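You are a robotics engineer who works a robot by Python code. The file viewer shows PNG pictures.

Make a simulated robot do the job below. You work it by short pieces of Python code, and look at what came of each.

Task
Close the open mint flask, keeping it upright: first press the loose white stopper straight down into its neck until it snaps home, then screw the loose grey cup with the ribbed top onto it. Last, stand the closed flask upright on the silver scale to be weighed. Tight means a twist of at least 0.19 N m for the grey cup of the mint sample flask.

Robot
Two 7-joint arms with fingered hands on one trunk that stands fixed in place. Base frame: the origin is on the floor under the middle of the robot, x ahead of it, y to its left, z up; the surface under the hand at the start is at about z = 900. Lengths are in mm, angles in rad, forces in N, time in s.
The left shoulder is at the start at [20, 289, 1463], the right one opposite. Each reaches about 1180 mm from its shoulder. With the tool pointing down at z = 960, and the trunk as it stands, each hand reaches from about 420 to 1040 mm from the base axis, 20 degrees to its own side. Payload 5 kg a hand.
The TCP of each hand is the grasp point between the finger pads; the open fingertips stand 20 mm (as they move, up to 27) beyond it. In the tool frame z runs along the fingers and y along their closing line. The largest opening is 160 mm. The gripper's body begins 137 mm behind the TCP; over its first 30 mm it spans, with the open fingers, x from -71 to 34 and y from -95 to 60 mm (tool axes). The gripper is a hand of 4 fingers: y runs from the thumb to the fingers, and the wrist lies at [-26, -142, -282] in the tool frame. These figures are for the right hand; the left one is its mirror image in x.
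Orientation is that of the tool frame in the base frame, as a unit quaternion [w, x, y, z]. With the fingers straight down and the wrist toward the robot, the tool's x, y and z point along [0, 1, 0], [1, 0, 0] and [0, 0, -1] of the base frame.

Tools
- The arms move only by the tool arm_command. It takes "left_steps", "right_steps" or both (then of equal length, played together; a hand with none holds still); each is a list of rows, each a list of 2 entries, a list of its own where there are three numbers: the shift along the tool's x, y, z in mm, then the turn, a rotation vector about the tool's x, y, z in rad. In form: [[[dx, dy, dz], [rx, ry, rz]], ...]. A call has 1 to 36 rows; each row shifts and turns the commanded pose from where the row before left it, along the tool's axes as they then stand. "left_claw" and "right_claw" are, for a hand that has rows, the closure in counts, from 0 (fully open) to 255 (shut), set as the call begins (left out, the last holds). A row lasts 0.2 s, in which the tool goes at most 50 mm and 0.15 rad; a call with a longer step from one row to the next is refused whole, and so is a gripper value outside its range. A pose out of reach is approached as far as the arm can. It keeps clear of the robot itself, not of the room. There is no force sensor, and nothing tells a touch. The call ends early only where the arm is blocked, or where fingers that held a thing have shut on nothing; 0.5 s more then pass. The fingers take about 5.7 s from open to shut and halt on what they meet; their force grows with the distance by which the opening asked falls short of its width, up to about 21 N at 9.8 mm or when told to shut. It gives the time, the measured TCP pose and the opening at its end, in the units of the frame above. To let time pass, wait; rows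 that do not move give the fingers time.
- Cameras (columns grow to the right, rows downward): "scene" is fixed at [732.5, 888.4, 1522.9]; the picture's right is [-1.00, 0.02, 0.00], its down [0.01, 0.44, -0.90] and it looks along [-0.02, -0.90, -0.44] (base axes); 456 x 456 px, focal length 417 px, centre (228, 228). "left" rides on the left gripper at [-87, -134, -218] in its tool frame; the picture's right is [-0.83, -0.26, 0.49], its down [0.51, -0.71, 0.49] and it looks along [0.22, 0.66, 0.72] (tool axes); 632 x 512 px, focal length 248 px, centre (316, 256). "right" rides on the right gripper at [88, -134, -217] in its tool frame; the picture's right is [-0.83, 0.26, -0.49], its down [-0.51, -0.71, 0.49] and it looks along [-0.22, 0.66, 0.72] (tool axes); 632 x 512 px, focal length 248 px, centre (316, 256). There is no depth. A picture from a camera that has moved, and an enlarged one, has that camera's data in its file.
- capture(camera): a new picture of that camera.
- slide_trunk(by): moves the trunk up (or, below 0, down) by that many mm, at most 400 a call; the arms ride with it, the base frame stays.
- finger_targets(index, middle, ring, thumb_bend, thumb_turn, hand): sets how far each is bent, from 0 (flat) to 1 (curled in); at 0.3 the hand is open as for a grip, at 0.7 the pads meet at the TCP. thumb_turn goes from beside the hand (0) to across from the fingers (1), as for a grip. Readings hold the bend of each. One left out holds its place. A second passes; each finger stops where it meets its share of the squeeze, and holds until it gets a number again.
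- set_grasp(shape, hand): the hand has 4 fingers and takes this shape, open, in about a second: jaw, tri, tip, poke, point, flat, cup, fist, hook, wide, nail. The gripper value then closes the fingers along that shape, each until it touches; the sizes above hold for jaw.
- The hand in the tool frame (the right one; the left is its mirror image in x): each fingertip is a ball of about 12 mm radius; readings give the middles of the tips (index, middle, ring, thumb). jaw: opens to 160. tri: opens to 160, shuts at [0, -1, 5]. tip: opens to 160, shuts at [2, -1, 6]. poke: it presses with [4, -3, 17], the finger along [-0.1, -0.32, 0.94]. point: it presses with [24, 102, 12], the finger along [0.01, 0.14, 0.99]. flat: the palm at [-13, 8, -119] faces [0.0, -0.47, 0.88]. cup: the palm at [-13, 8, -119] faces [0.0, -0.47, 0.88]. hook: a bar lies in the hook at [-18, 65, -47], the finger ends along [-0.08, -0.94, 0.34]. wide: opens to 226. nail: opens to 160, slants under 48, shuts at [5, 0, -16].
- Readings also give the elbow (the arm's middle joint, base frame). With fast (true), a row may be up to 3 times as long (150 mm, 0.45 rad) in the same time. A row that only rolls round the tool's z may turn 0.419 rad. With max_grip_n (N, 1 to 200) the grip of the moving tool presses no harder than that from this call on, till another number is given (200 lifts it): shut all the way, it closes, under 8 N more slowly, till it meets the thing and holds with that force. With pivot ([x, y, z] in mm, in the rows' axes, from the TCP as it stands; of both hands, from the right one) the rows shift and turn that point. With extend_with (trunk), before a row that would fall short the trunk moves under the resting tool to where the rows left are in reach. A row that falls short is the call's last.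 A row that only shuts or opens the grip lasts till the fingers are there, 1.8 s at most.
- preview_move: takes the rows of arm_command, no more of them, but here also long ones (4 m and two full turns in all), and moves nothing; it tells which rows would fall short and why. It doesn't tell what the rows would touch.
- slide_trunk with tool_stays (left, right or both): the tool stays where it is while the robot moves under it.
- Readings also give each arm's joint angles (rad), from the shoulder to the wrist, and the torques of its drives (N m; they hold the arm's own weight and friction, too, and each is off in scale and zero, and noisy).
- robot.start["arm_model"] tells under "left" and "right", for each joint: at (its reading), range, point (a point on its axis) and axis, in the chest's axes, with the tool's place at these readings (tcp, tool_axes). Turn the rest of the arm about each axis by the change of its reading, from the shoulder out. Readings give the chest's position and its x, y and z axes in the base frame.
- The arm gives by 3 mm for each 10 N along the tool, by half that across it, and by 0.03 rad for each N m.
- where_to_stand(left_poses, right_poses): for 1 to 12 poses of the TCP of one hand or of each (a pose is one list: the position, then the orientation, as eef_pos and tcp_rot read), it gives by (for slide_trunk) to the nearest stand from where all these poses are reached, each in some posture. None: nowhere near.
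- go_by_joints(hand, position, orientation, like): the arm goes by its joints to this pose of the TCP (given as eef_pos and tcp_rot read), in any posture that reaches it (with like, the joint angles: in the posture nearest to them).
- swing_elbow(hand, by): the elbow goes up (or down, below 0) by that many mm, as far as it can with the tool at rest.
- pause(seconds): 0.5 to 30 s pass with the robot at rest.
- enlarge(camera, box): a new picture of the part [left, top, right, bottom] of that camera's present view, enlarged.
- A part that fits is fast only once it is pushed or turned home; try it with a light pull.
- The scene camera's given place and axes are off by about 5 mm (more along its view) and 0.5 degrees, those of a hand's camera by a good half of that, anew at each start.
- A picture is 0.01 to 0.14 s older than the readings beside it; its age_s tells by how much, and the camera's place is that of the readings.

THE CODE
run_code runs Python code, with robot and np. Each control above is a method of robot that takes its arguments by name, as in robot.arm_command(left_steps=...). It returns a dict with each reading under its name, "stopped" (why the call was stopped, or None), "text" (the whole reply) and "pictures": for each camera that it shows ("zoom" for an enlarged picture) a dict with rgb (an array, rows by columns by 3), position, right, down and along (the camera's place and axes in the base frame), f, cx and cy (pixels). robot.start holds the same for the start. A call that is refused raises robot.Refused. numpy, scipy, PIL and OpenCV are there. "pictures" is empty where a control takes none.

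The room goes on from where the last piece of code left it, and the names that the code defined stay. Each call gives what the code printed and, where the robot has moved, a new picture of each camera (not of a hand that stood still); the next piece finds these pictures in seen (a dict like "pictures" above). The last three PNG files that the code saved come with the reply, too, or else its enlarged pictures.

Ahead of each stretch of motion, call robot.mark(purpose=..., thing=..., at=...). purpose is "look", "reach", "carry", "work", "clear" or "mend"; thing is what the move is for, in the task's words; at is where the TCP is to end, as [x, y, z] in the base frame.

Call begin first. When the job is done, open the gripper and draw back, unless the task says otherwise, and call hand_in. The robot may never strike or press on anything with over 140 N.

Request:
begin()

```text
The code runs in /workdir/runs/start0.
clock: 0.0
left_eef_pos: [596.9, 306.9, 1339.0]
left_tcp_rot: [0.0, 0.707, 0.707, -0.001]
left_width: 159.6
left_shape: jaw
left_bend: [0.3, 0.3, 0.3, 0.3, 0.97]
left_fingertips: [[-10.9, 90.8, 4.9], [18.7, 92.4, 5.9], [48.0, 93.8, 0.5], [1.1, -92.9, 3.4]]
left_joint angles: [2.969, 0.068, -0.068, 2.192, 0.031, -0.122, -0.127]
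left_joint torques: [25.55, -4.82, 2.73, -16.48, 0.33, 3.02, 0.01]
left_elbow: [131.6, 324.4, 1898.3]
right_eef_pos: [781.5, -183.3, 1392.6]
right_tcp_rot: [0.0, 0.707, 0.707, 0.0]
right_width: 159.6
right_shape: jaw
right_bend: [0.3, 0.3, 0.3, 0.3, 0.97]
right_fingertips: [[10.7, 91.2, 4.5], [-19.4, 92.0, 6.1], [-47.9, 92.8, 0.0], [-0.9, -93.1, 2.9]]
right_joint angles: [2.676, -0.065, 0.106, 1.595, -0.161, -0.433, 0.25]
right_joint torques: [37.94, 3.71, 4.35, -35.78, 0.18, 4.39, 0.77]
right_elbow: [250.7, -254.2, 1846.3]
trunk travel left (down, up): [-465.0, 225.0]
chest position: [10.4, 1.1, 1461.5]
chest axes: [[1.0, 0.0, -0.0068], [0.0, 1.0, -0.0008], [0.0068, 0.0008, 1.0]]
at 0 s; pictures: scene, right, left
```

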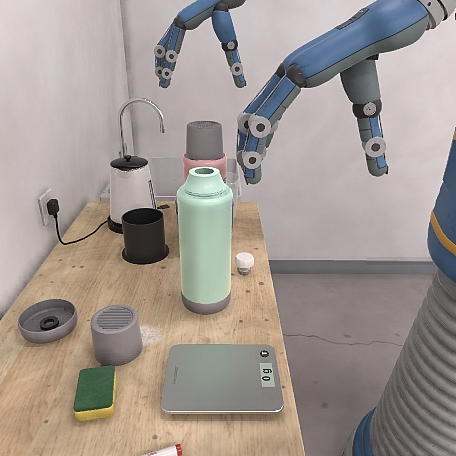

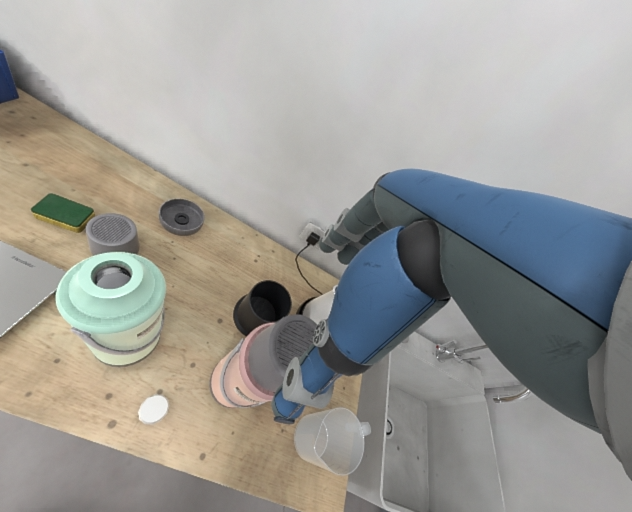

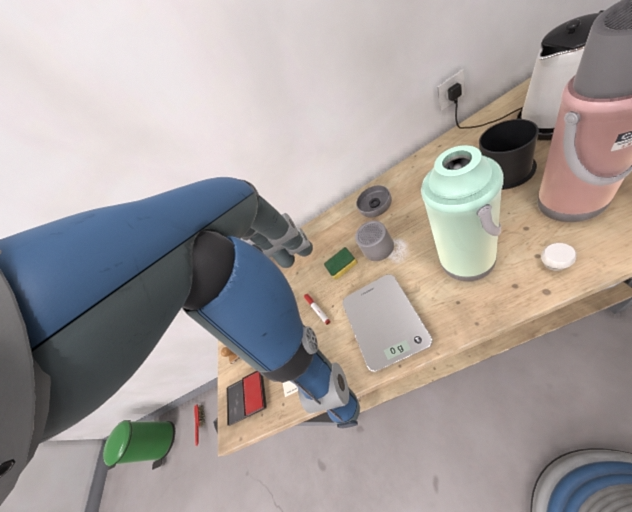

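```python
import json
from PIL import Image
s=robot.start
print(s.keys())
print(json.dumps(s['arm_model'],default=lambda o:np.asarray(o).tolist()))
for k,p in s['pictures'].items():
    print(k,{a:(np.round(b,4).tolist() if a!='rgb' else b.shape) for a,b in p.items()})
def save(p,name):
    Image.fromarray(np.asarray(p['rgb']).astype(np.uint8)).save(name)
z1=robot.enlarge(camera='scene',box=[150,150,300,330])
print(z1['text']); print({a:(np.round(b,4).tolist() if a!='rgb' else b.shape) for a,b in z1['pictures']['zoom'].items()})
z2=robot.enlarge(camera='left',box=[400,130,600,300])
z3=robot.enlarge(camera='right',box=[30,230,230,440])
```

```text
dict_keys(['stopped', 'text', 'clock', 'left_eef_pos', 'left_tcp_rot', 'left_width', 'left_shape', 'left_bend', 'left_fingertips', 'left_joint angles', 'left_joint torques', 'left_elbow', 'right_eef_pos', 'right_tcp_rot', 'right_width', 'right_shape', 'right_bend', 'right_fingertips', 'right_joint angles', 'right_joint torques', 'right_elbow', 'trunk travel left (down, up)', 'chest position', 'chest axes', 'pictures', 'arm_model'])
{"left": {"at": [2.96811, 0.06842, -0.06807, 2.19213, 0.03072, -0.12252, -0.12706], "range": [[-1.15192, 2.96706], [-0.40143, 2.56563], [-2.56563, 2.56563], [0.03491, 2.51327], [-2.86234, 2.86234], [-2.00713, 2.00713], [-3.00197, 3.00197]], "point": [[10.0, 207.1, 1.2], [10.0, 288.0, 1.2], [32.2, 297.0, 133.2], [118.1, 320.5, 435.3], [235.5, 325.9, 365.7], [432.8, 330.4, 166.1], [466.4, 330.4, 122.6]], "axis": [[0.0, -1.0, -0.0008], [-0.9861, -0.0001, 0.166], [-0.1656, -0.0676, -0.9839], [-0.0784, 0.9954, -0.0552], [-0.703, -0.0159, 0.7111], [0.1001, -0.992, 0.0768], [-0.6117, -0.0005, 0.7911]], "slides": [false, false, false, false, false, false, false], "tcp": [578.7, 304.2, -114.1], "tool_axes": [[0.0001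, 1.0, 0.0007], [0.9999, -0.0001, 0.0124], [0.0124, 0.0007, -0.9999]]}, "right": {"at": [2.67576, -0.06475, 0.10629, 1.59575, -0.16022, -0.43371, 0.25045], "range": [[-1.15192, 2.96706], [-0.40143, 2.56563], [-2.56563, 2.56563], [0.03491, 2.51327], [-2.86234, 2.86234], [-2.00713, 2.00713], [-3.00197, 3.00197]], "point": [[10.0, -209.4, 0.8], [10.0, -290.2, 0.8], [69.3, -281.6, 120.8], [238.5, -257.9, 385.4], [370.5, -241.8, 354.1], [616.7, -212.4, 222.5], [650.3, -212.4, 179.0]], "axis": [[0.0, -1.0, -0.0008], [0.8965, 0.0003, -0.443], [0.4421, 0.064, 0.8947], [-0.1236, 0.9923, -0.0099], [0.8771, 0.1045, -0.4688], [0.196, -0.9689, 0.1507], [0.6117, 0.0007, -0.7911]], "slides": [false, false, false, false, false, false, false], "tcp": [762.6, -185.8, -57.6], "tool_axes": [[0.0, 1.0, 0.0009], [0.9999, 0.0, 0.0124], [0.0124, 0.0009, -0.9999]]}}
scene {'position': [732.5, 888.4, 1522.9], 'right': [-0.9998, 0.019, 0.0], 'down': [0.0083, 0.4383, -0.8988], 'along': [-0.0171, -0.8986, -0.4384], 'f': 417.3, 'cx': 228.0, 'cy': 228.0, 'age_s': 0.026, 'rgb': (456, 456, 3)}
right {'position': [649.6, -95.9, 1610.6], 'right': [0.26, -0.8341, 0.4864], 'down': [-0.71, -0.5066, -0.4892], 'along': [0.6544, -0.2182, -0.724], 'f': 247.7, 'cx': 316.0, 'cy': 256.0, 'age_s': 0.028, 'rgb': (512, 632, 3)}
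left {'position': [464.2, 217.6, 1557.8], 'right': [-0.2602, -0.8342, -0.4863], 'down': [-0.7091, 0.5068, -0.4902], 'along': [0.6554, 0.2173, -0.7234], 'f': 247.7, 'cx': 316.0, 'cy': 256.0, 'age_s': 0.043, 'rgb': (512, 632, 3)}
2.53 times; it has an f, cx and cy of its own
{'position': [732.5, 888.4, 1522.9], 'right': [-0.9998, 0.019, 0.0], 'down': [0.0083, 0.4383, -0.8988], 'along': [-0.0171, -0.8986, -0.4384], 'f': 1057.1, 'cx': 235.6, 'cy': 197.6, 'age_s': 0.026, 'rgb': (456, 456, 3)}
at 0 s; pictures: 002_zoom.png, 003_zoom.png, 004_zoom.png
```

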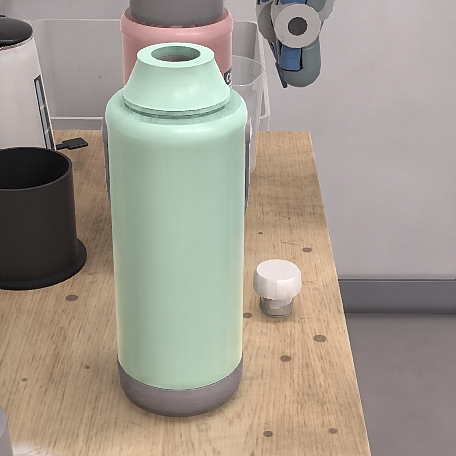

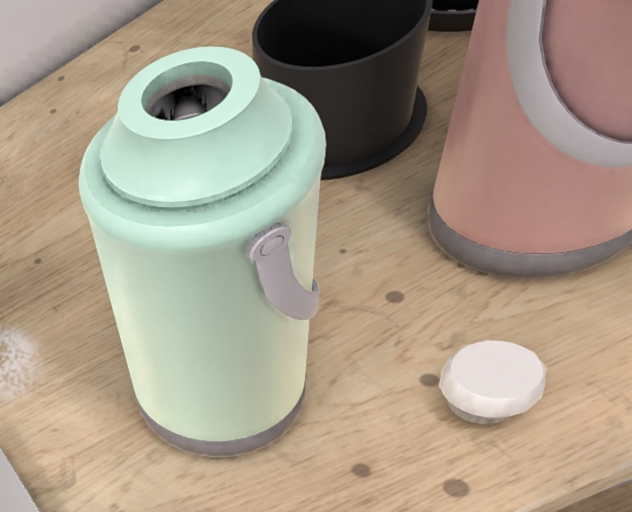

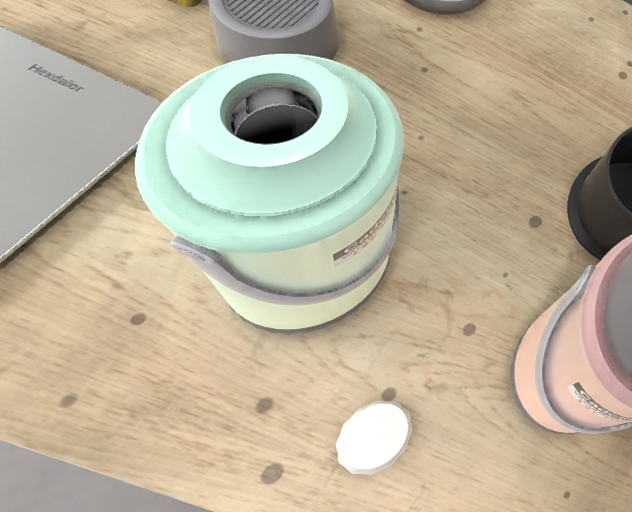

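```python
import cv2
from scipy.spatial.transform import Rotation as Rot
from scipy.optimize import least_squares
def ray(p,u,v):
    d=np.array(p['along'])+np.array(p['right'])*(u-p['cx'])/p['f']+np.array(p['down'])*(v-p['cy'])/p['f']
    return np.array(p['position'],float),d/np.linalg.norm(d)
def onz(p,u,v,z):
    o,d=ray(p,u,v); return o+d*(z-o[2])/d[2]
def proj(p,X):
    X=np.atleast_2d(X)-np.array(p['position'])
    zz=X@np.array(p['along'])
    return np.stack([p['cx']+p['f']*(X@np.array(p['right']))/zz,p['cy']+p['f']*(X@np.array(p['down']))/zz],1)
def tri(*obs):
    A=np.zeros((3,3));b=np.zeros(3);rs=[]
    for p,u,v in obs:
        o,d=ray(p,u,v);M=np.eye(3)-np.outer(d,d);A+=M;b+=M@o;rs.append((o,M))
    X=np.linalg.solve(A,b)
    return X,[round(float(np.linalg.norm(M@(X-o))),1) for o,M in rs]
def zoom(cam,box):
    return robot.enlarge(camera=cam,box=[int(x) for x in box])['pictures']['zoom']
np.set_printoptions(precision=3,suppress=True,linewidth=160)
P0=s['pictures']
Zs_fl=z1['pictures']['zoom'];Zl_fl=z2['pictures']['zoom'];Zr_fl=z3['pictures']['zoom']
Zs_st=zoom('scene',[207,225,283,301])
Zl_st=zoom('left',[506,215,611,300])
Zr_st=zoom('right',[101,367,206,452])
```

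```text
at 0 s; pictures: 005_zoom.png, 006_zoom.png, 007_zoom.png
```

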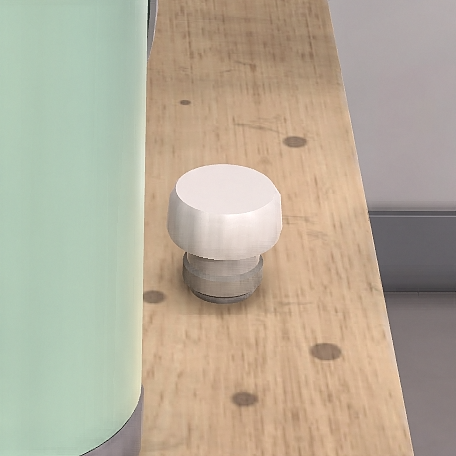

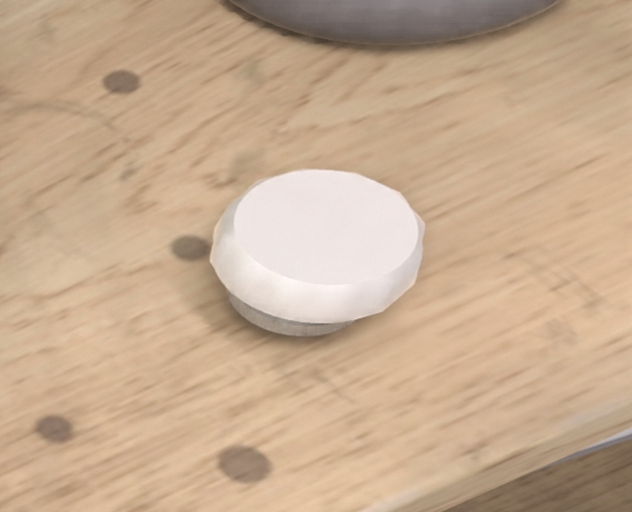

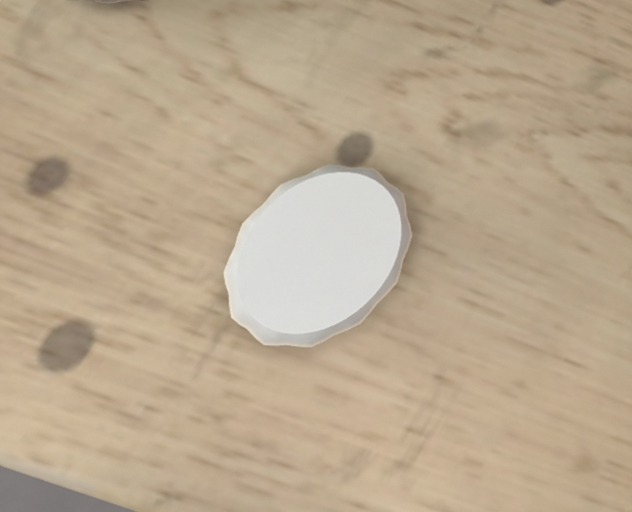

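```python
Zs_cup=zoom('scene',[78,295,160,377])
Zl_cup=zoom('left',[323,185,428,270])
Zr_cup=zoom('right',[60,190,165,275])
```

```text
at 0 s; pictures: 008_zoom.png, 009_zoom.png, 010_zoom.png
```

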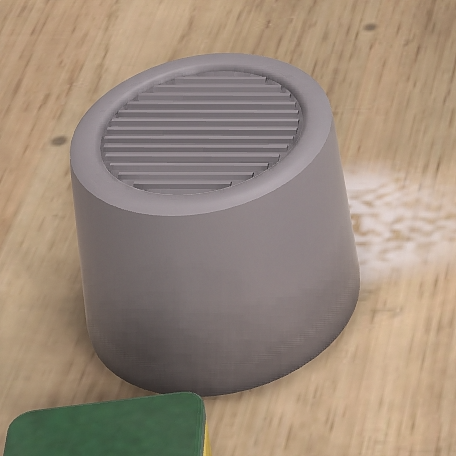

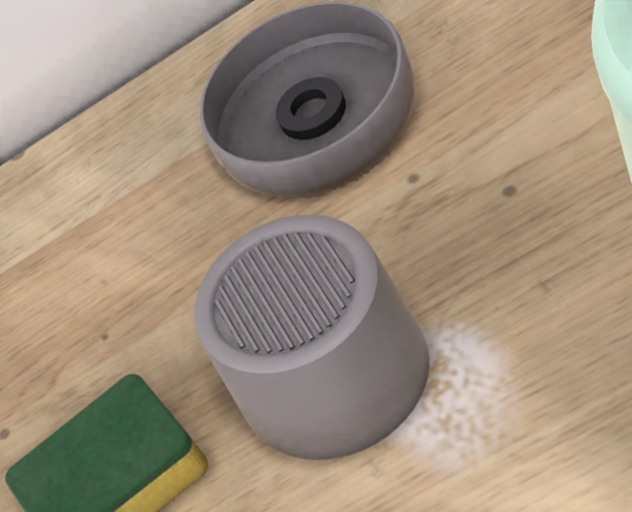

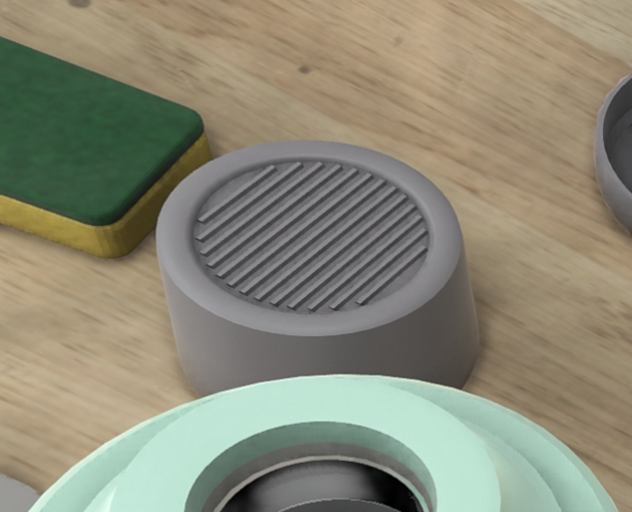

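```python
Zs_nk=zoom('scene',[167,145,243,221])
Zl_nk=zoom('left',[410,135,515,220])
Zr_nk=zoom('right',[50,243,173,343])
```

```text
at 0 s; pictures: 011_zoom.png, 012_zoom.png, 013_zoom.png
```

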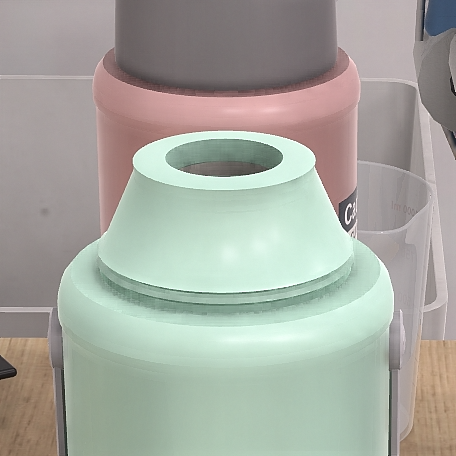

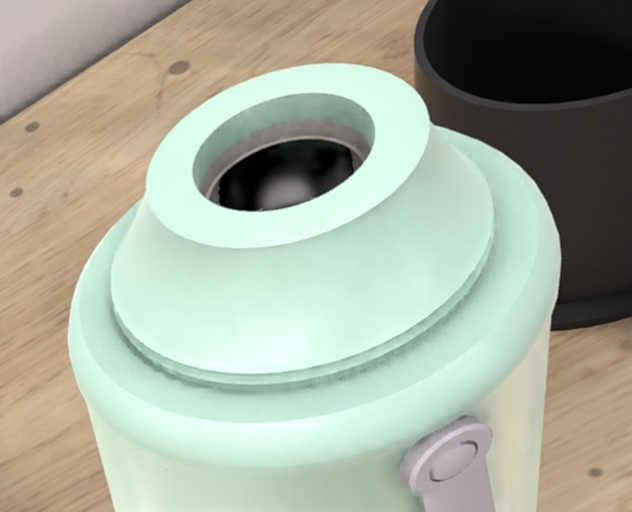

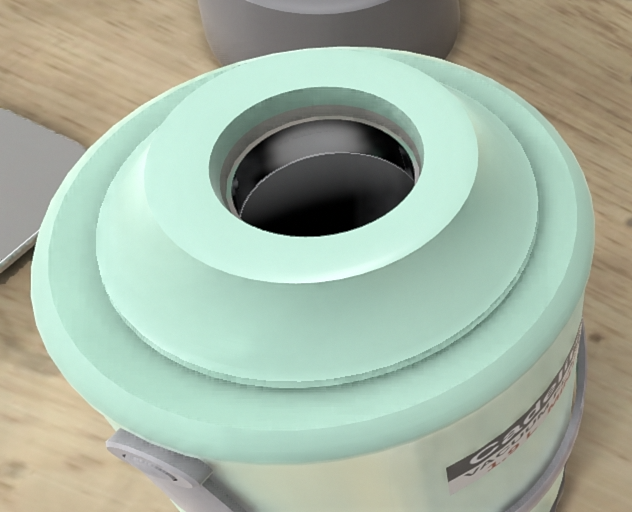

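```python
Zs_sc=zoom('scene',[150,305,300,455])
Zl_sc=zoom('left',[320,265,460,378])
Zs_pk=zoom('scene',[160,110,250,200])
```

```text
at 0 s; pictures: 014_zoom.png, 015_zoom.png, 016_zoom.png
```

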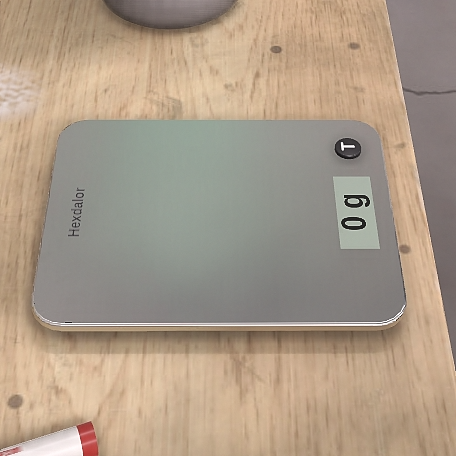

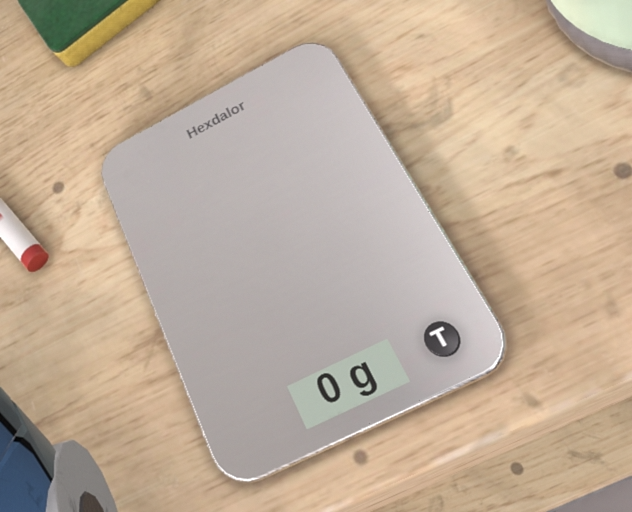

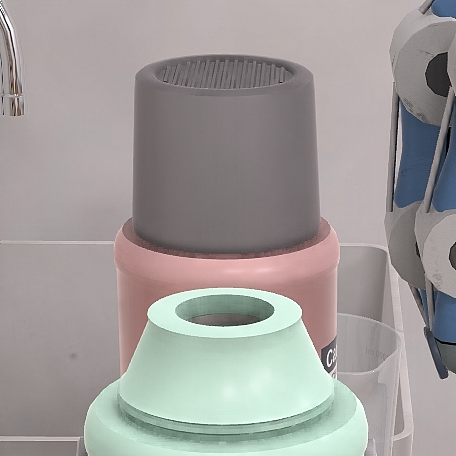

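```python
print('knotA',tri((Zs_st,153,297),(Zl_st,190,247),(Zr_st,355,149)))
print('knotB',tri((Zs_st,326,351),(Zl_st,244,464),(Zr_st,66,345)))
print('knotC',tri((Zs_st,244,399),(Zl_st,54,428),(Zr_st,47,176)))
print('stopper top',tri((Zs_st,225,189),(Zl_st,327,227),(Zr_st,320,253)))
print('neck top',tri((Zs_nk,224,158),(Zl_nk,284,152),(Zr_nk,316,161)))
print('cup top',tri((Zs_cup,202,130),(Zl_cup,285,291),(Zr_cup,312,234)))
print('T',tri((Zs_sc,348,147),(Zl_sc,441,338)))
for a,b in [((333,177),(388,339)),((370,176),(410,381)),((380,249),(307,429)),((340,249),(287,386))]:
    print('disp',tri((Zs_sc,*a),(Zl_sc,*b)))
def topview(p,z,x0=560,x1=1160,y0=-450,y1=550,sc=1.2):
    xs=np.arange(x1,x0,-1/sc);ys=np.arange(y1,y0,-1/sc)
    X,Y=np.meshgrid(xs,ys,indexing='ij')
    uv=proj(p,np.stack([X.ravel(),Y.ravel(),np.full(X.size,z)],1)).reshape(X.shape+(2,)).astype(np.float32)-0.5
    return cv2.remap(np.asarray(p['rgb']).astype(np.uint8),uv[...,0],uv[...,1],cv2.INTER_CUBIC)
for k in P0: Image.fromarray(topview(P0[k],900)).save(f'top_{k}.png')
```

```text
knotA (array([702.54 , -79.685, 908.48 ]), [1.0, 1.5, 2.0])
knotB (array([627.334, -35.79 , 907.493]), [0.7, 1.5, 1.9])
knotC (array([665.421,   0.327, 907.513]), [0.6, 1.5, 1.7])
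stopper top (array([669.925, -89.217, 959.295]), [0.8, 1.5, 1.9])
neck top (array([ 768.682,   40.733, 1243.349]), [2.2, 1.2, 3.0])
cup top (array([948.242, 208.223, 989.005]), [1.4, 2.8, 1.7])
T (array([645.164, 243.811, 925.348]), [1.5, 1.5])
disp (array([656.965, 268.261, 922.654]), [1.7, 1.7])
disp (array([633.197, 268.471, 923.444]), [1.5, 1.5])
disp (array([633.594, 328.171, 922.405]), [1.7, 1.7])
disp (array([657.656, 328.204, 922.729]), [2.0, 2.0])
at 0 s; pictures: top_scene.png, top_right.png, top_left.png
```

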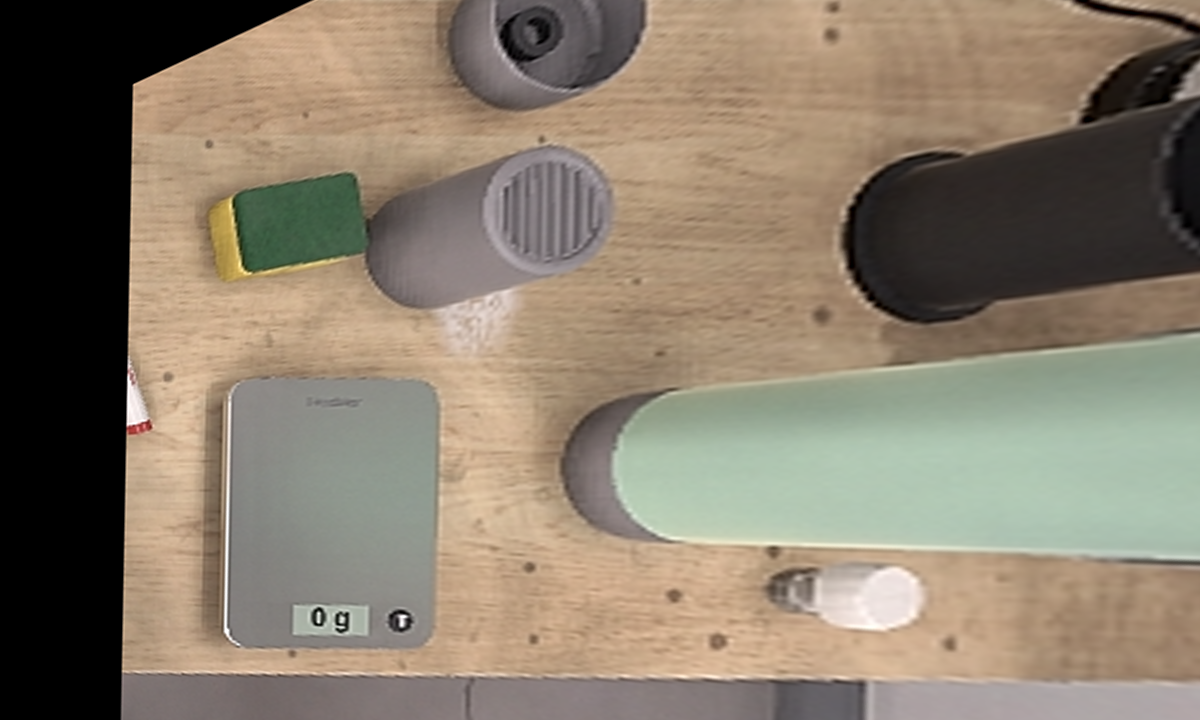

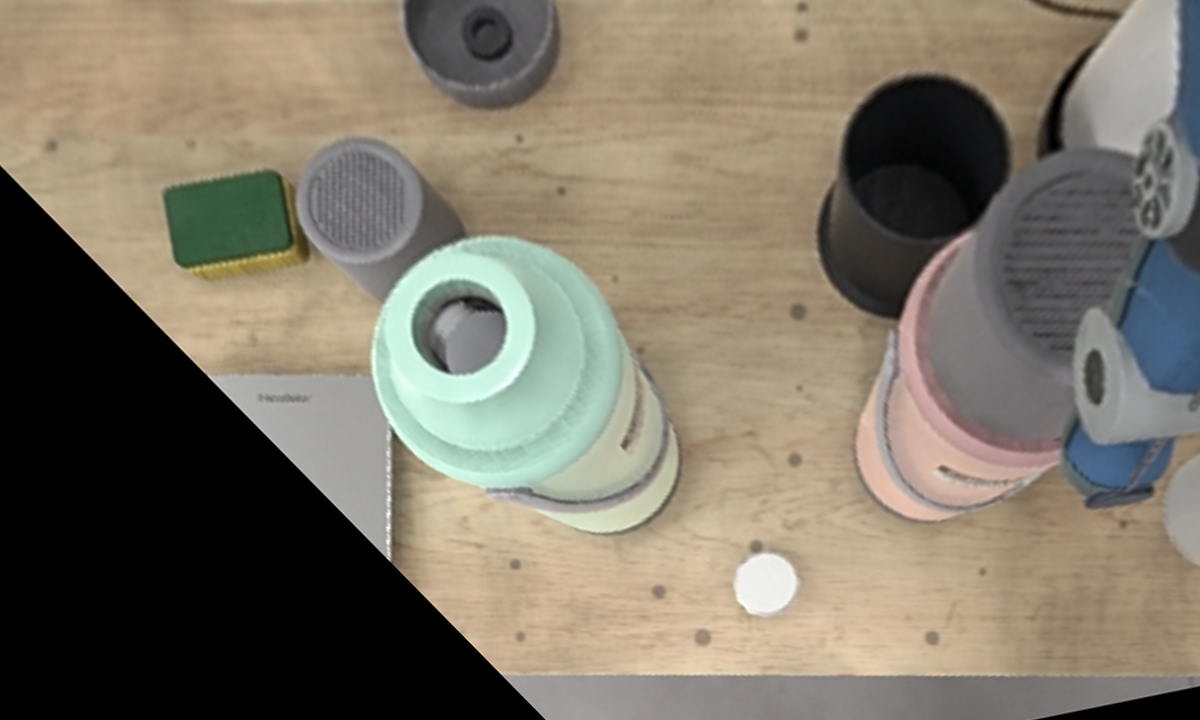

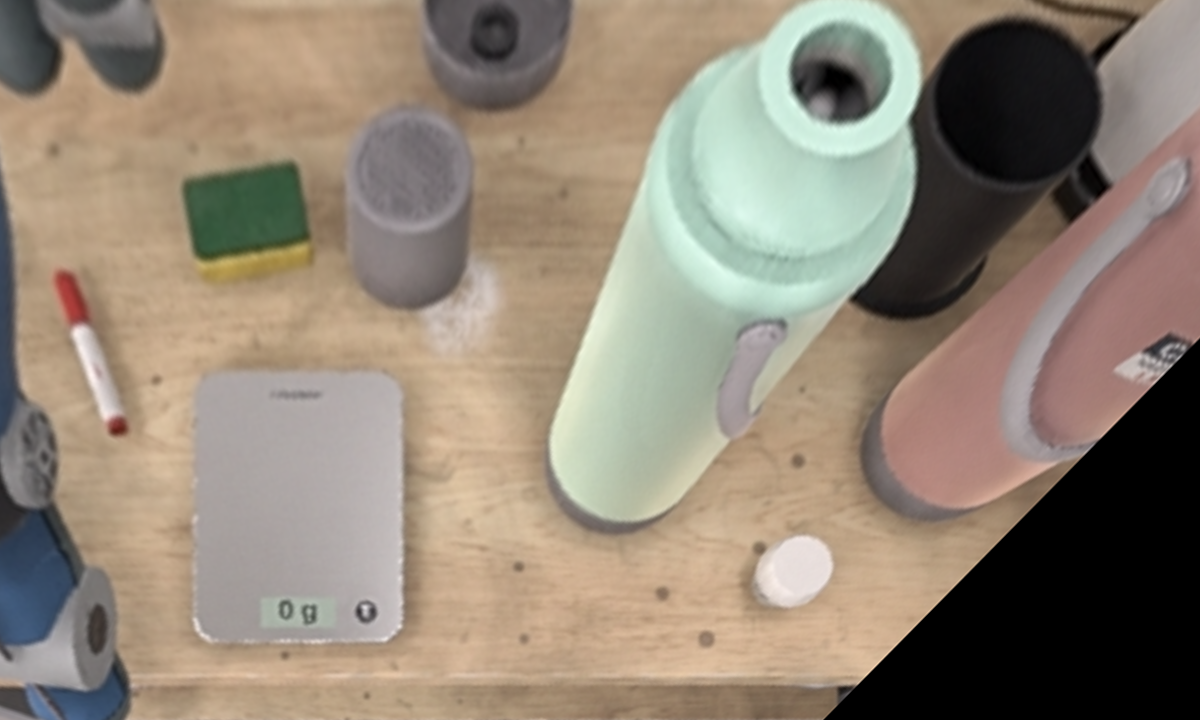

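```python
Zl_pk=zoom('left',[422,0,632,240])
Zr_pk=zoom('right',[190,290,350,420])
Zs_rh=zoom('scene',[140,0,270,130])
```

```text
at 0 s; pictures: 017_zoom.png, 018_zoom.png, 019_zoom.png
```

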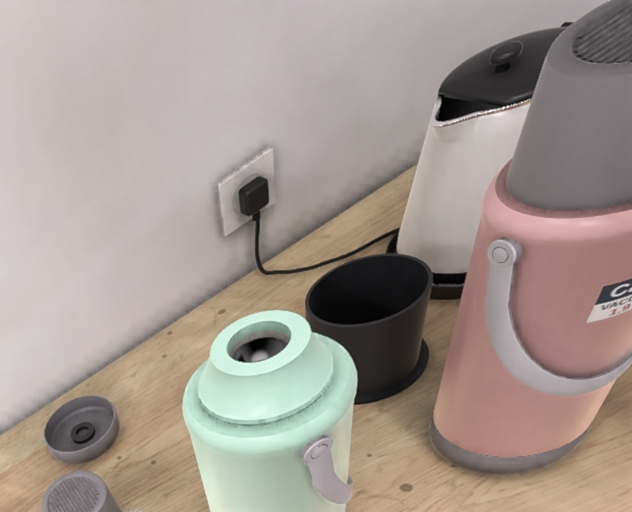

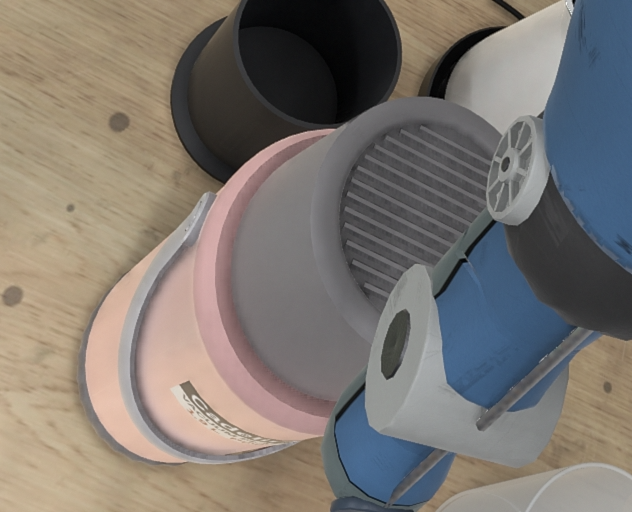

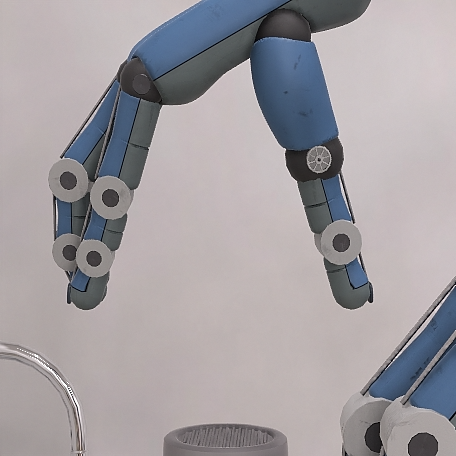

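```python
Zs_lh=zoom('scene',[226,0,456,230])
def Rq(q): return Rot.from_quat([q[1],q[2],q[3],q[0]]).as_matrix()
def qR(R):
    q=Rot.from_matrix(R).as_quat(); return [q[3],q[0],q[1],q[2]]
def planeview(p,O,ex,ey,a0,a1,b0,b1,sc=3,grid=20):
    A,B=np.meshgrid(np.arange(a0,a1,1/sc),np.arange(b0,b1,1/sc))
    X=np.array(O)+A.reshape(-1,1)*np.array(ex)+B.reshape(-1,1)*np.array(ey)
    uv=proj(p,X).reshape(A.shape+(2,)).astype(np.float32)-0.5
    im=cv2.remap(np.asarray(p['rgb']).astype(np.uint8),uv[...,0],uv[...,1],cv2.INTER_CUBIC)
    ov=im.copy()
    if grid:
        for a in range(int(np.ceil(a0/grid))*grid,int(a1),grid):
            cv2.line(ov,(int((a-a0)*sc),0),(int((a-a0)*sc),im.shape[0]),(255,0,0),1)
        for b in range(int(np.ceil(b0/grid))*grid,int(b1),grid):
            cv2.line(ov,(0,int((b-b0)*sc)),(im.shape[1],int((b-b0)*sc)),(255,0,0),1)
        im=cv2.addWeighted(im,0.7,ov,0.3,0)
        for a in range(int(np.ceil(a0/grid))*grid,int(a1),grid):
            cv2.putText(im,str(a),(int((a-a0)*sc)+1,10),0,0.35,(0,0,255),1)
        for b in range(int(np.ceil(b0/grid))*grid,int(b1),grid):
            cv2.putText(im,str(b),(1,int((b-b0)*sc)-1),0,0.35,(0,0,255),1)
    return im
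RL=Rq(s['left_tcp_rot']);pL=np.array(s['left_eef_pos'])
Image.fromarray(planeview(Zs_lh,pL+RL[:,0]*50,RL[:,1],RL[:,2],-180,140,-260,50)).save('hand_side.png')
Image.fromarray(planeview(Zs_fl,[0,41,0],[1,0,0],[0,0,-1],680,860,-1270,-860,sc=2.5)).save('flask_side.png')
Image.fromarray(planeview(Zs_st,[0,-89,0],[1,0,0],[0,0,-1],630,710,-985,-885,sc=8,grid=10)).save('st_side.png')
```

```text
at 0 s; pictures: hand_side.png, flask_side.png, st_side.png
```

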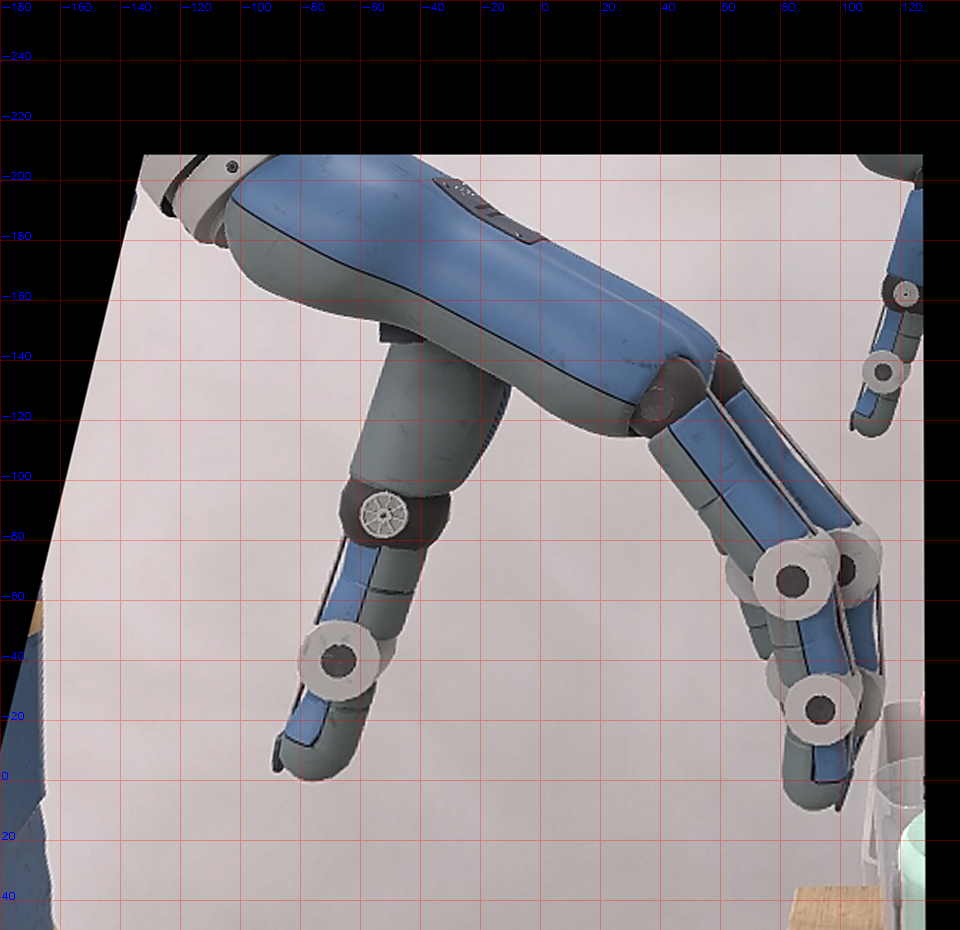

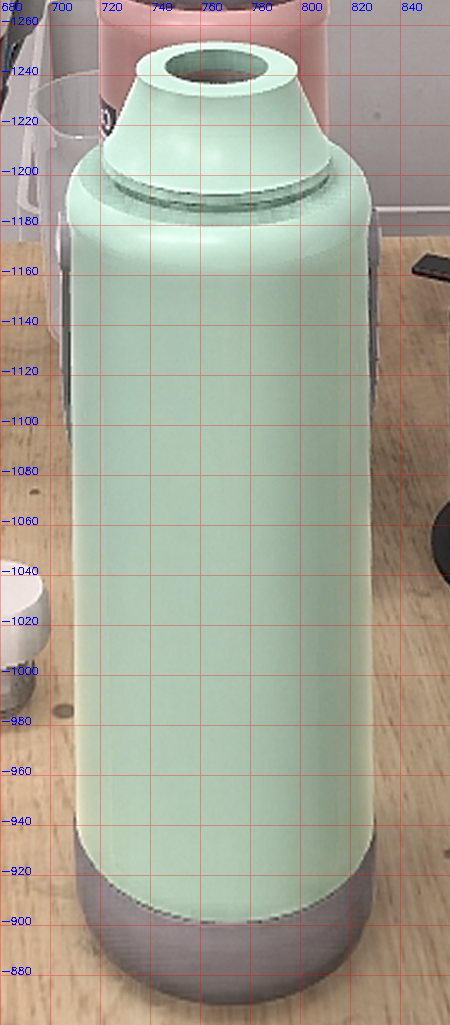

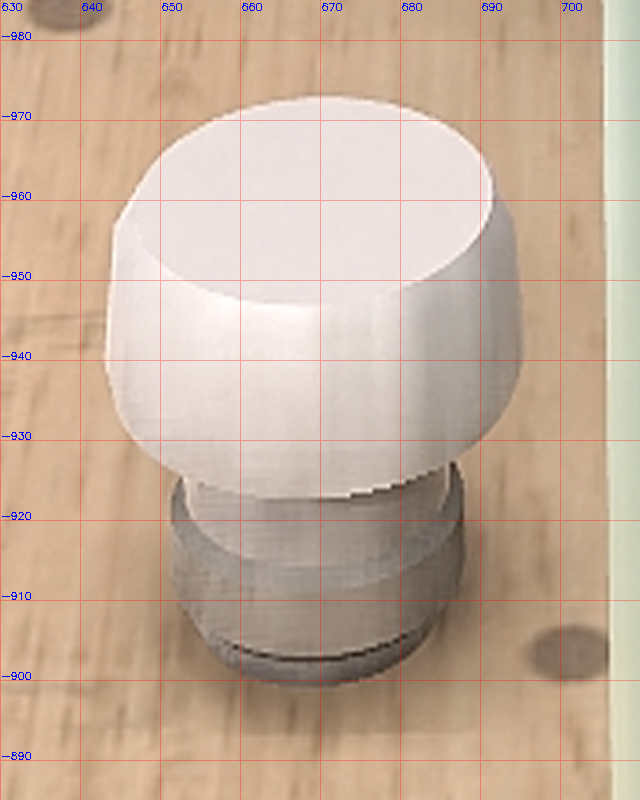

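```python
from scipy.ndimage import map_coordinates, gaussian_filter
def circ(c,r,th): return np.stack([c[0]+r*np.cos(th),c[1]+r*np.sin(th),np.full(len(th),c[2])],1)
def fitpts(p,pts,z):
    X=np.array([onz(p,u,v,z) for u,v in pts])[:,:2]
    A=np.c_[2*X,np.ones(len(X))];b=(X**2).sum(1);k=np.linalg.lstsq(A,b,rcond=None)[0]
    r=np.sqrt(k[2]+k[0]**2+k[1]**2)
    return np.array([k[0],k[1],z]),r
def refine(p,c,r,th=None,w=1.5,it=3,fixr=False,ret=False):
    im=gaussian_filter(np.asarray(p['rgb']).astype(float),(0.8,0.8,0))
    th=np.linspace(0,2*np.pi,120,endpoint=False) if th is None else np.asarray(th)
    c=np.array(c,float)
    for _ in range(it):
        ds=np.linspace(-w,w,41)
        S=[]
        for d in ds:
            uv=proj(p,circ(c,r+d,th))-0.5
            S.append(np.stack([map_coordinates(im[...,k],[uv[:,1],uv[:,0]],order=1,mode='nearest') for k in range(3)],1))
        S=gaussian_filter(np.array(S),(1.5,0,0));G=np.linalg.norm(np.gradient(S,axis=0),axis=2)
        j=G.argmax(0);g=G.max(0);ok=(j>1)&(j<39)
        X=c[:2]+(r+ds[j])[:,None]*np.c_[np.cos(th),np.sin(th)]
        wt=np.minimum(g/np.median(g),1)[ok];X=X[ok]
        f=lambda k:wt*(np.linalg.norm(X-k[:2],axis=1)-(r if fixr else k[2]))
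        o=least_squares(f,[c[0],c[1],r],loss='cauchy',f_scale=0.2)
        c[:2]=o.x[:2]
        if not fixr: r=o.x[2]
        w=max(w*0.7,0.8)
    if ret: return c,r,X
    return c,r,float(np.median(np.abs(o.fun)))
neck_pts={'scene':(Zs_nk,[(165,158),(283,158),(224,139),(224,177)]),'left':(Zl_nk,[(193,178),(375,126),(318,93),(245,211),(300,203),(250,107)]),'right':(Zr_nk,[(209,168),(424,155),(325,87),(305,237)])}
st_pts={'scene':(Zs_st,[(176,188),(274,190),(223,164),(227,214)]),'left':(Zl_st,[(234,222),(418,230),(320,169),(335,284)]),'right':(Zr_st,[(401,225),(345,172),(295,333),(238,282)])}
cup_pts={'scene':(Zs_cup,[(101,150),(303,112),(225,66),(175,196)]),'left':(Zl_cup,[(212,310),(360,270),(305,229),(262,355)]),'right':(Zr_cup,[(191,232),(433,238),(310,157),(315,312)])}
CO={}
for nm,D,z in [('neck',neck_pts,1243.3),('st',st_pts,959.3),('cup',cup_pts,989)]:
    obs=[]
    for k,(p,pts) in D.items():
        c,r=fitpts(p,pts,z);c2,r2,e=refine(p,c,r,w=1.2)
        uv=proj(p,c2)[0];obs.append((p,*uv));CO[nm,k]=(p,*uv)
        print(nm,k,c,round(r,2),c2,round(r2,2),round(e,2))
    print(nm,tri(*obs))
print('pink base',fitpts(Zr_pk,[(79,365),(92,425),(150,463),(95,308),(120,452)],912),fitpts(Zl_pk,[(431,430),(450,460),(500,472),(550,462),(585,435)],912))
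print('pink handle pivot',tri((Zl_pk,503,253),(Zr_pk,197,215)))
print('mint pivot',tri((Zl_fl,272,243),(Zr_fl,190,253),(Zs_fl,249,135)))
print('cup base',fitpts(Zs_cup,[(90,335),(120,378),(175,393),(260,385),(330,345),(360,290)],908),fitpts(Zl_cup,[(258,432),(285,452),(325,459),(380,442),(420,400),(429,360)],908))
print('cup top outer',fitpts(Zs_cup,[(70,160),(165,215),(333,112),(230,53)],986),fitpts(Zl_cup,[(196,315),(265,371),(378,275),(305,215)],986),fitpts(Zr_cup,[(157,235),(312,334),(464,245),(312,141)],986))
print('pink top',onz(Zs_pk,224,72,1300),onz(Zs_pk,224,72,1290),onz(Zs_pk,224,72,1310))
for uv in [(55,120),(378,120),(412,322),(28,322)]: print(onz(Zs_sc,*uv,922.7))
```

```text
neck scene [ 766.505   40.121 1243.3  ] 21.04 [ 766.489   39.85  1243.3  ] 20.96 0.24
neck left [ 767.979   41.726 1243.3  ] 20.67 [ 767.898   41.738 1243.3  ] 20.71 0.04
neck right [ 772.623   40.325 1243.3  ] 20.74 [ 772.672   40.416 1243.3  ] 20.76 0.03
neck (array([ 769.132,   40.617, 1243.429]), [2.7, 1.3, 3.4])
st scene [669.263 -90.725 959.3  ] 22.3 [669.162 -90.646 959.3  ] 22.43 0.12
st left [669.339 -88.434 959.3  ] 22.3 [669.156 -88.372 959.3  ] 22.37 0.04
st right [672.598 -89.158 959.3  ] 22.28 [672.465 -89.085 959.3  ] 22.42 0.04
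st (array([670.296, -88.941, 959.572]), [1.2, 1.3, 2.2])
cup scene [949.203 205.33  989.   ] 36.55 [948.419 205.826 989.   ] 36.45 0.24
cup left [944.883 209.035 989.   ] 36.91 [945.153 210.806 989.   ] 36.39 0.21
cup right [951.405 207.995 989.   ] 36.45 [950.275 208.477 989.   ] 36.61 0.19
cup (array([947.824, 208.915, 989.551]), [1.4, 3.1, 2.2])
pink base (array([ 783.581, -220.003,  912.   ]), np.float64(60.71887295136548)) (array([ 780.909, -221.191,  912.   ]), np.float64(59.87922230507236))
pink handle pivot (array([ 782.238, -156.522, 1171.427]), [1.8, 1.8])
mint pivot (array([ 706.799,   41.15 , 1171.342]), [1.7, 2.5, 2.5])
cup base (array([950.039, 204.258, 908.   ]), np.float64(50.20631536949239)) (array([944.41 , 209.255, 908.   ]), np.float64(48.72564027261524))
cup top outer (array([950.186, 202.46 , 986.   ]), np.float64(46.697039459982015)) (array([947.325, 209.084, 986.   ]), np.float64(45.68199179783527)) (array([952.348, 208.551, 986.   ]), np.float64(46.00620072466997))
pink top [ 771.745 -158.274 1300.   ] [ 773.506 -205.231 1290.   ] [ 769.985 -111.317 1310.   ]
[844.602 210.114 922.7  ]
[622.929 214.326 922.7  ]
[623.399 380.919 922.7  ]
[841.624 376.772 922.7  ]
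at 0 s; pictures: none, as the robot has not moved
```

```python
from scipy.interpolate import PchipInterpolator, CubicSpline
from scipy.spatial.transform import Slerp
R0=np.array([[0,1,0],[1,0,0],[0,0,-1.]]).T
def Rz(d): return Rot.from_euler('z',d,degrees=True).as_matrix()
def Rdown(yaw): return Rz(yaw)@R0
last=dict(s)
cmd={h:(np.array(s[h+'_eef_pos'],float),Rq(s[h+'_tcp_rot'])) for h in('left','right')}
def meas(h,r=None):
    r=r or last; return np.array(r[h+'_eef_pos'],float),Rq(r[h+'_tcp_rot'])
def rows_from(start,poses):
    p,R=start;rows=[]
    for q,Q in poses:
        rows.append([(R.T@(q-p)).tolist(),Rot.from_matrix(R.T@Q).as_rotvec().tolist()]);p,R=q,Q
    return rows
def path(start,way,v=38,w=0.11,blend=40,nmin=2):
    """rounded polyline through waypoints, eased at both ends"""
    W=[start]+[(np.array(a,float),b) for a,b in way]
    seg=[max(np.linalg.norm(W[i+1][0]-W[i][0])/v,Rot.from_matrix(W[i][1].T@W[i+1][1]).magnitude()/w,1e-3) for i in range(len(W)-1)]
    t=np.r_[0,np.cumsum(seg)];T=t[-1]
    Pp=np.array([a for a,b in W]);Q=np.array([Rot.from_matrix(b).as_quat() for a,b in W])
    for i in range(1,len(Q)):
        if Q[i]@Q[i-1]<0:Q[i]*=-1
    sl=Slerp(t,Rot.from_quat(Q))
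    lin=lambda u:np.array([np.interp(u,t,Pp[:,k]) for k in range(3)])
    def at(u):
        h=min(blend/v,u,T-u)
        if h<1e-6 or len(W)==2: return lin(u),sl(np.clip(u,0,T)).as_matrix()
        us=np.clip(np.linspace(u-h,u+h,11),0,T)
        return np.mean([lin(x) for x in us],0),sl(us).mean().as_matrix()
    n=nmin
    while True:
        k=np.arange(n)+0.5;sp=np.minimum(1,np.minimum(k+0.3,n-k+0.3)/2.5)
        if sp.sum()>=T:break
        n+=1
    us=np.cumsum(sp)/sp.sum()*T
    return [at(min(u,T)) for u in us]
def show(r,hs=('left','right')):
    print('t',r['clock'],'stopped',r['stopped'],'chest z',r['chest position'][2])
    for h in hs:
        p,R=meas(h,r)
        print(h,'pos',p,'err',p-cmd[h][0],'roterr',Rot.from_matrix(R@cmd[h][1].T).as_rotvec(),'w',r[h+'_width'],r[h+'_shape'],r[h+'_bend'])
        print('  tips',r[h+'_fingertips']);print('  q',r[h+'_joint angles'],'elbow',r[h+'_elbow']);print('  tau',r[h+'_joint torques'])
LOG=[]
def go(h,poses,claw=None,quiet=False,**kw):
    global last
    a={h+'_steps':rows_from(cmd[h],poses)}
    if claw is not None:a[h+'_claw']=int(claw)
    r=robot.arm_command(**a,**kw);last=r;LOG.append(r)
    cmd[h]=poses[-1]
    if not quiet or r['stopped']: show(r,(h,))
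    if r['stopped']: print(r['text'])
    return r
def prev(h,poses):
    r=robot.preview_move(**{h+'_steps':rows_from(cmd[h],poses)});print(len(poses),r['text']);return r
AM=s['arm_model']
def fk(h,q,chest=None,full=False):
    m=AM[h];R=np.eye(3);t=np.zeros(3);pts=[];axs=[]
    for i in range(7):
        a=np.array(m['axis'][i]);a/=np.linalg.norm(a);p=np.array(m['point'][i])
        pts.append(R@p+t);axs.append(R@a)
        Ri=Rot.from_rotvec(a*(q[i]-m['at'][i])).as_matrix()
        t=t+R@(p-Ri@p);R=R@Ri
    C=np.array(last['chest axes']).T;c=np.array(last['chest position'] if chest is None else chest)
    P=C@(R@np.array(m['tcp'])+t)+c;Q=C@R@np.array(m['tool_axes']).T
    if full:return P,Q,np.array(pts)@C.T+c,np.array(axs)@C.T
    return P,Q
for h in('left','right'):
    P,Q,pts,_=fk(h,s[h+'_joint angles'],full=True);print(P,Q.round(3).tolist(),pts[3],pts[5])
Rst=Rdown(13)
pa=path(cmd['right'],[([640,-105,1350],Rdown(8)),([625,-92,1100],Rst),([655,-88,1020],Rst)],blend=70)
for a,b in pa:print(a)
prev('right',pa)
```

```text
[ 588.658  305.176 1343.875] [[-0.0, 1.0, 0.007], [1.0, 0.0, 0.0], [0.0, 0.007, -1.0]] [ 131.077  321.759 1895.853] [ 444.225  331.513 1624.83 ]
[ 773.166 -184.942 1399.505] [[-0.001, 1.0, 0.007], [1.0, 0.001, -0.001], [-0.001, 0.007, -1.0]] [ 251.426 -256.39  1845.533] [ 628.691 -211.116 1680.391]
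[ 771.817 -177.942 1389.685]
[ 750.029 -165.886 1383.125]
[ 719.769 -149.141 1374.015]
[ 690.33  -132.831 1364.13 ]
[ 666.754 -119.626 1348.711]
[ 649.581 -109.811 1327.249]
[ 639.116 -103.548 1299.456]
[ 634.943 -100.618 1265.723]
[ 632.804  -98.764 1230.071]
[ 630.665  -96.91  1194.42 ]
[ 628.938  -95.061 1158.83 ]
[ 630.24   -93.25  1123.694]
[ 634.902  -91.48  1089.062]
[ 641.954  -89.739 1054.788]
[ 650.986  -88.535 1030.704]
[ 655.  -88. 1020.]
16 every row is in reach
right fingertips at the last pose, as now bent (base frame): [[740.0, -58.0, 1017.0], [747.0, -87.0, 1016.0], [755.0, -115.0, 1022.0], [563.0, -111.0, 1020.0]]
at 0 s; pictures: scene
```

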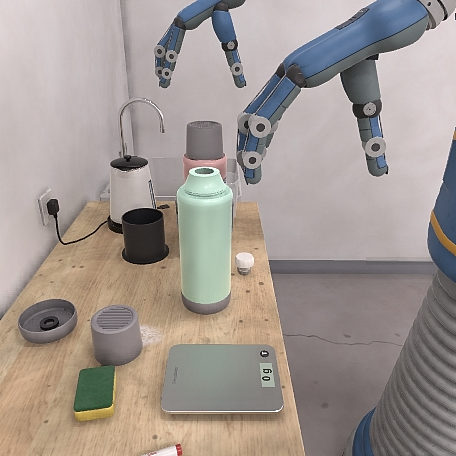

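```python
robot.mark(purpose='reach',thing='white stopper',at=[670,-86,961])
r=robot.set_grasp(shape='tri',hand='right');last=r;show(r,('right',))
```

```text
t 0.9 stopped None chest z 1461.5
right pos [ 781.1 -183.2 1392.3] err [-0.4  0.1 -0.3] roterr [-0.001  0.001  0.   ] w 157.8 tri [0.31, 0.3, 0.94, 0.3, 0.97]
  tips [[15.0, 91.3, 5.3], [-14.9, 92.1, 6.2], [-45.1, -11.6, -83.6], [-0.9, -93.1, 2.9]]
  q [2.676, -0.066, 0.105, 1.595, -0.161, -0.435, 0.251] elbow [250.7, -254.2, 1846.3]
  tau [36.35, 4.29, 3.51, -35.79, -0.11, 4.36, 0.61]
at 1 s; pictures: scene
```

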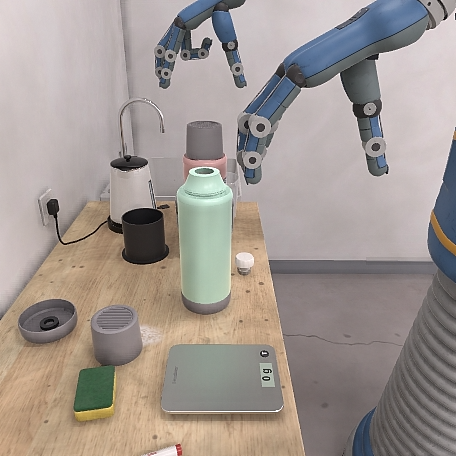

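```python
pa=path(cmd['right'],[([640,-105,1350],Rdown(8)),([638,-91,1120],Rst),([660,-89,1012],Rst)],blend=70,v=35)
r=go('right',pa,claw=130)
print(r['pictures'].keys())
```

```text
t 5.6 stopped None chest z 1462.4
right pos [ 659.4  -92.  1012.7] err [-0.6 -3.   0.7] roterr [0.    0.    0.001] w 78.2 tri [0.5, 0.5, 0.95, 0.5, 1.0]
  tips [[14.7, 51.0, 5.4], [-15.9, 51.9, 6.1], [-45.1, -11.0, -85.1], [0.0, -53.6, 5.3]]
  q [2.21, -0.269, 0.124, 1.948, -0.024, 0.414, 0.106] elbow [387.1, -167.5, 1694.6]
  tau [37.6, 7.73, 3.46, -18.56, 0.4, 4.32, 0.57]
dict_keys([])
at 6 s; pictures: scene, right
```

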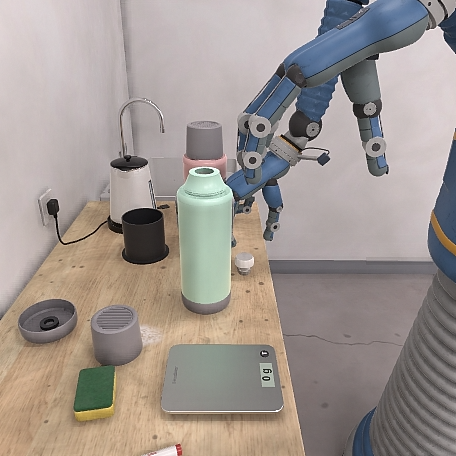

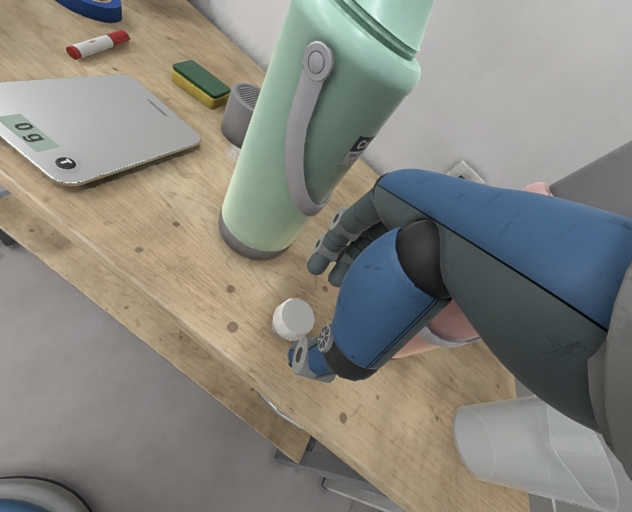

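```python
P1=dict(seen)
Zr1_st=zoom('right',[205,250,365,380])
Zl1=zoom('left',[440,100,632,300])
Zs1=zoom('scene',[200,190,300,290])
print({k:v for k,v in Zr1_st.items() if k!='rgb'})
print({k:v for k,v in Zl1.items() if k!='rgb'})
c,r_,e=refine(Zr1_st,[671,-89,959.5],22.4,w=3,it=4);print(c,r_,e)
```

```text
{'position': array([ 508.8,  -36.1, 1231.8]), 'right': array([ 0.442, -0.754,  0.485]), 'down': array([-0.575, -0.654, -0.492]), 'along': array([ 0.688, -0.061, -0.723]), 'f': 975.5, 'cx': 438.1, 'cy': 23.6, 'age_s': 0.021}
{'position': array([ 464.2,  218.1, 1558.1]), 'right': array([-0.261, -0.835, -0.485]), 'down': array([-0.71 ,  0.506, -0.49 ]), 'along': array([ 0.655,  0.216, -0.724]), 'f': 634.1, 'cx': -177.0, 'cy': 399.4, 'age_s': 0.037}
[670.118 -87.66  959.5  ] 22.342378361705816 0.06248686146019011
at 6 s; pictures: 027_zoom.png, 028_zoom.png, 029_zoom.png
```

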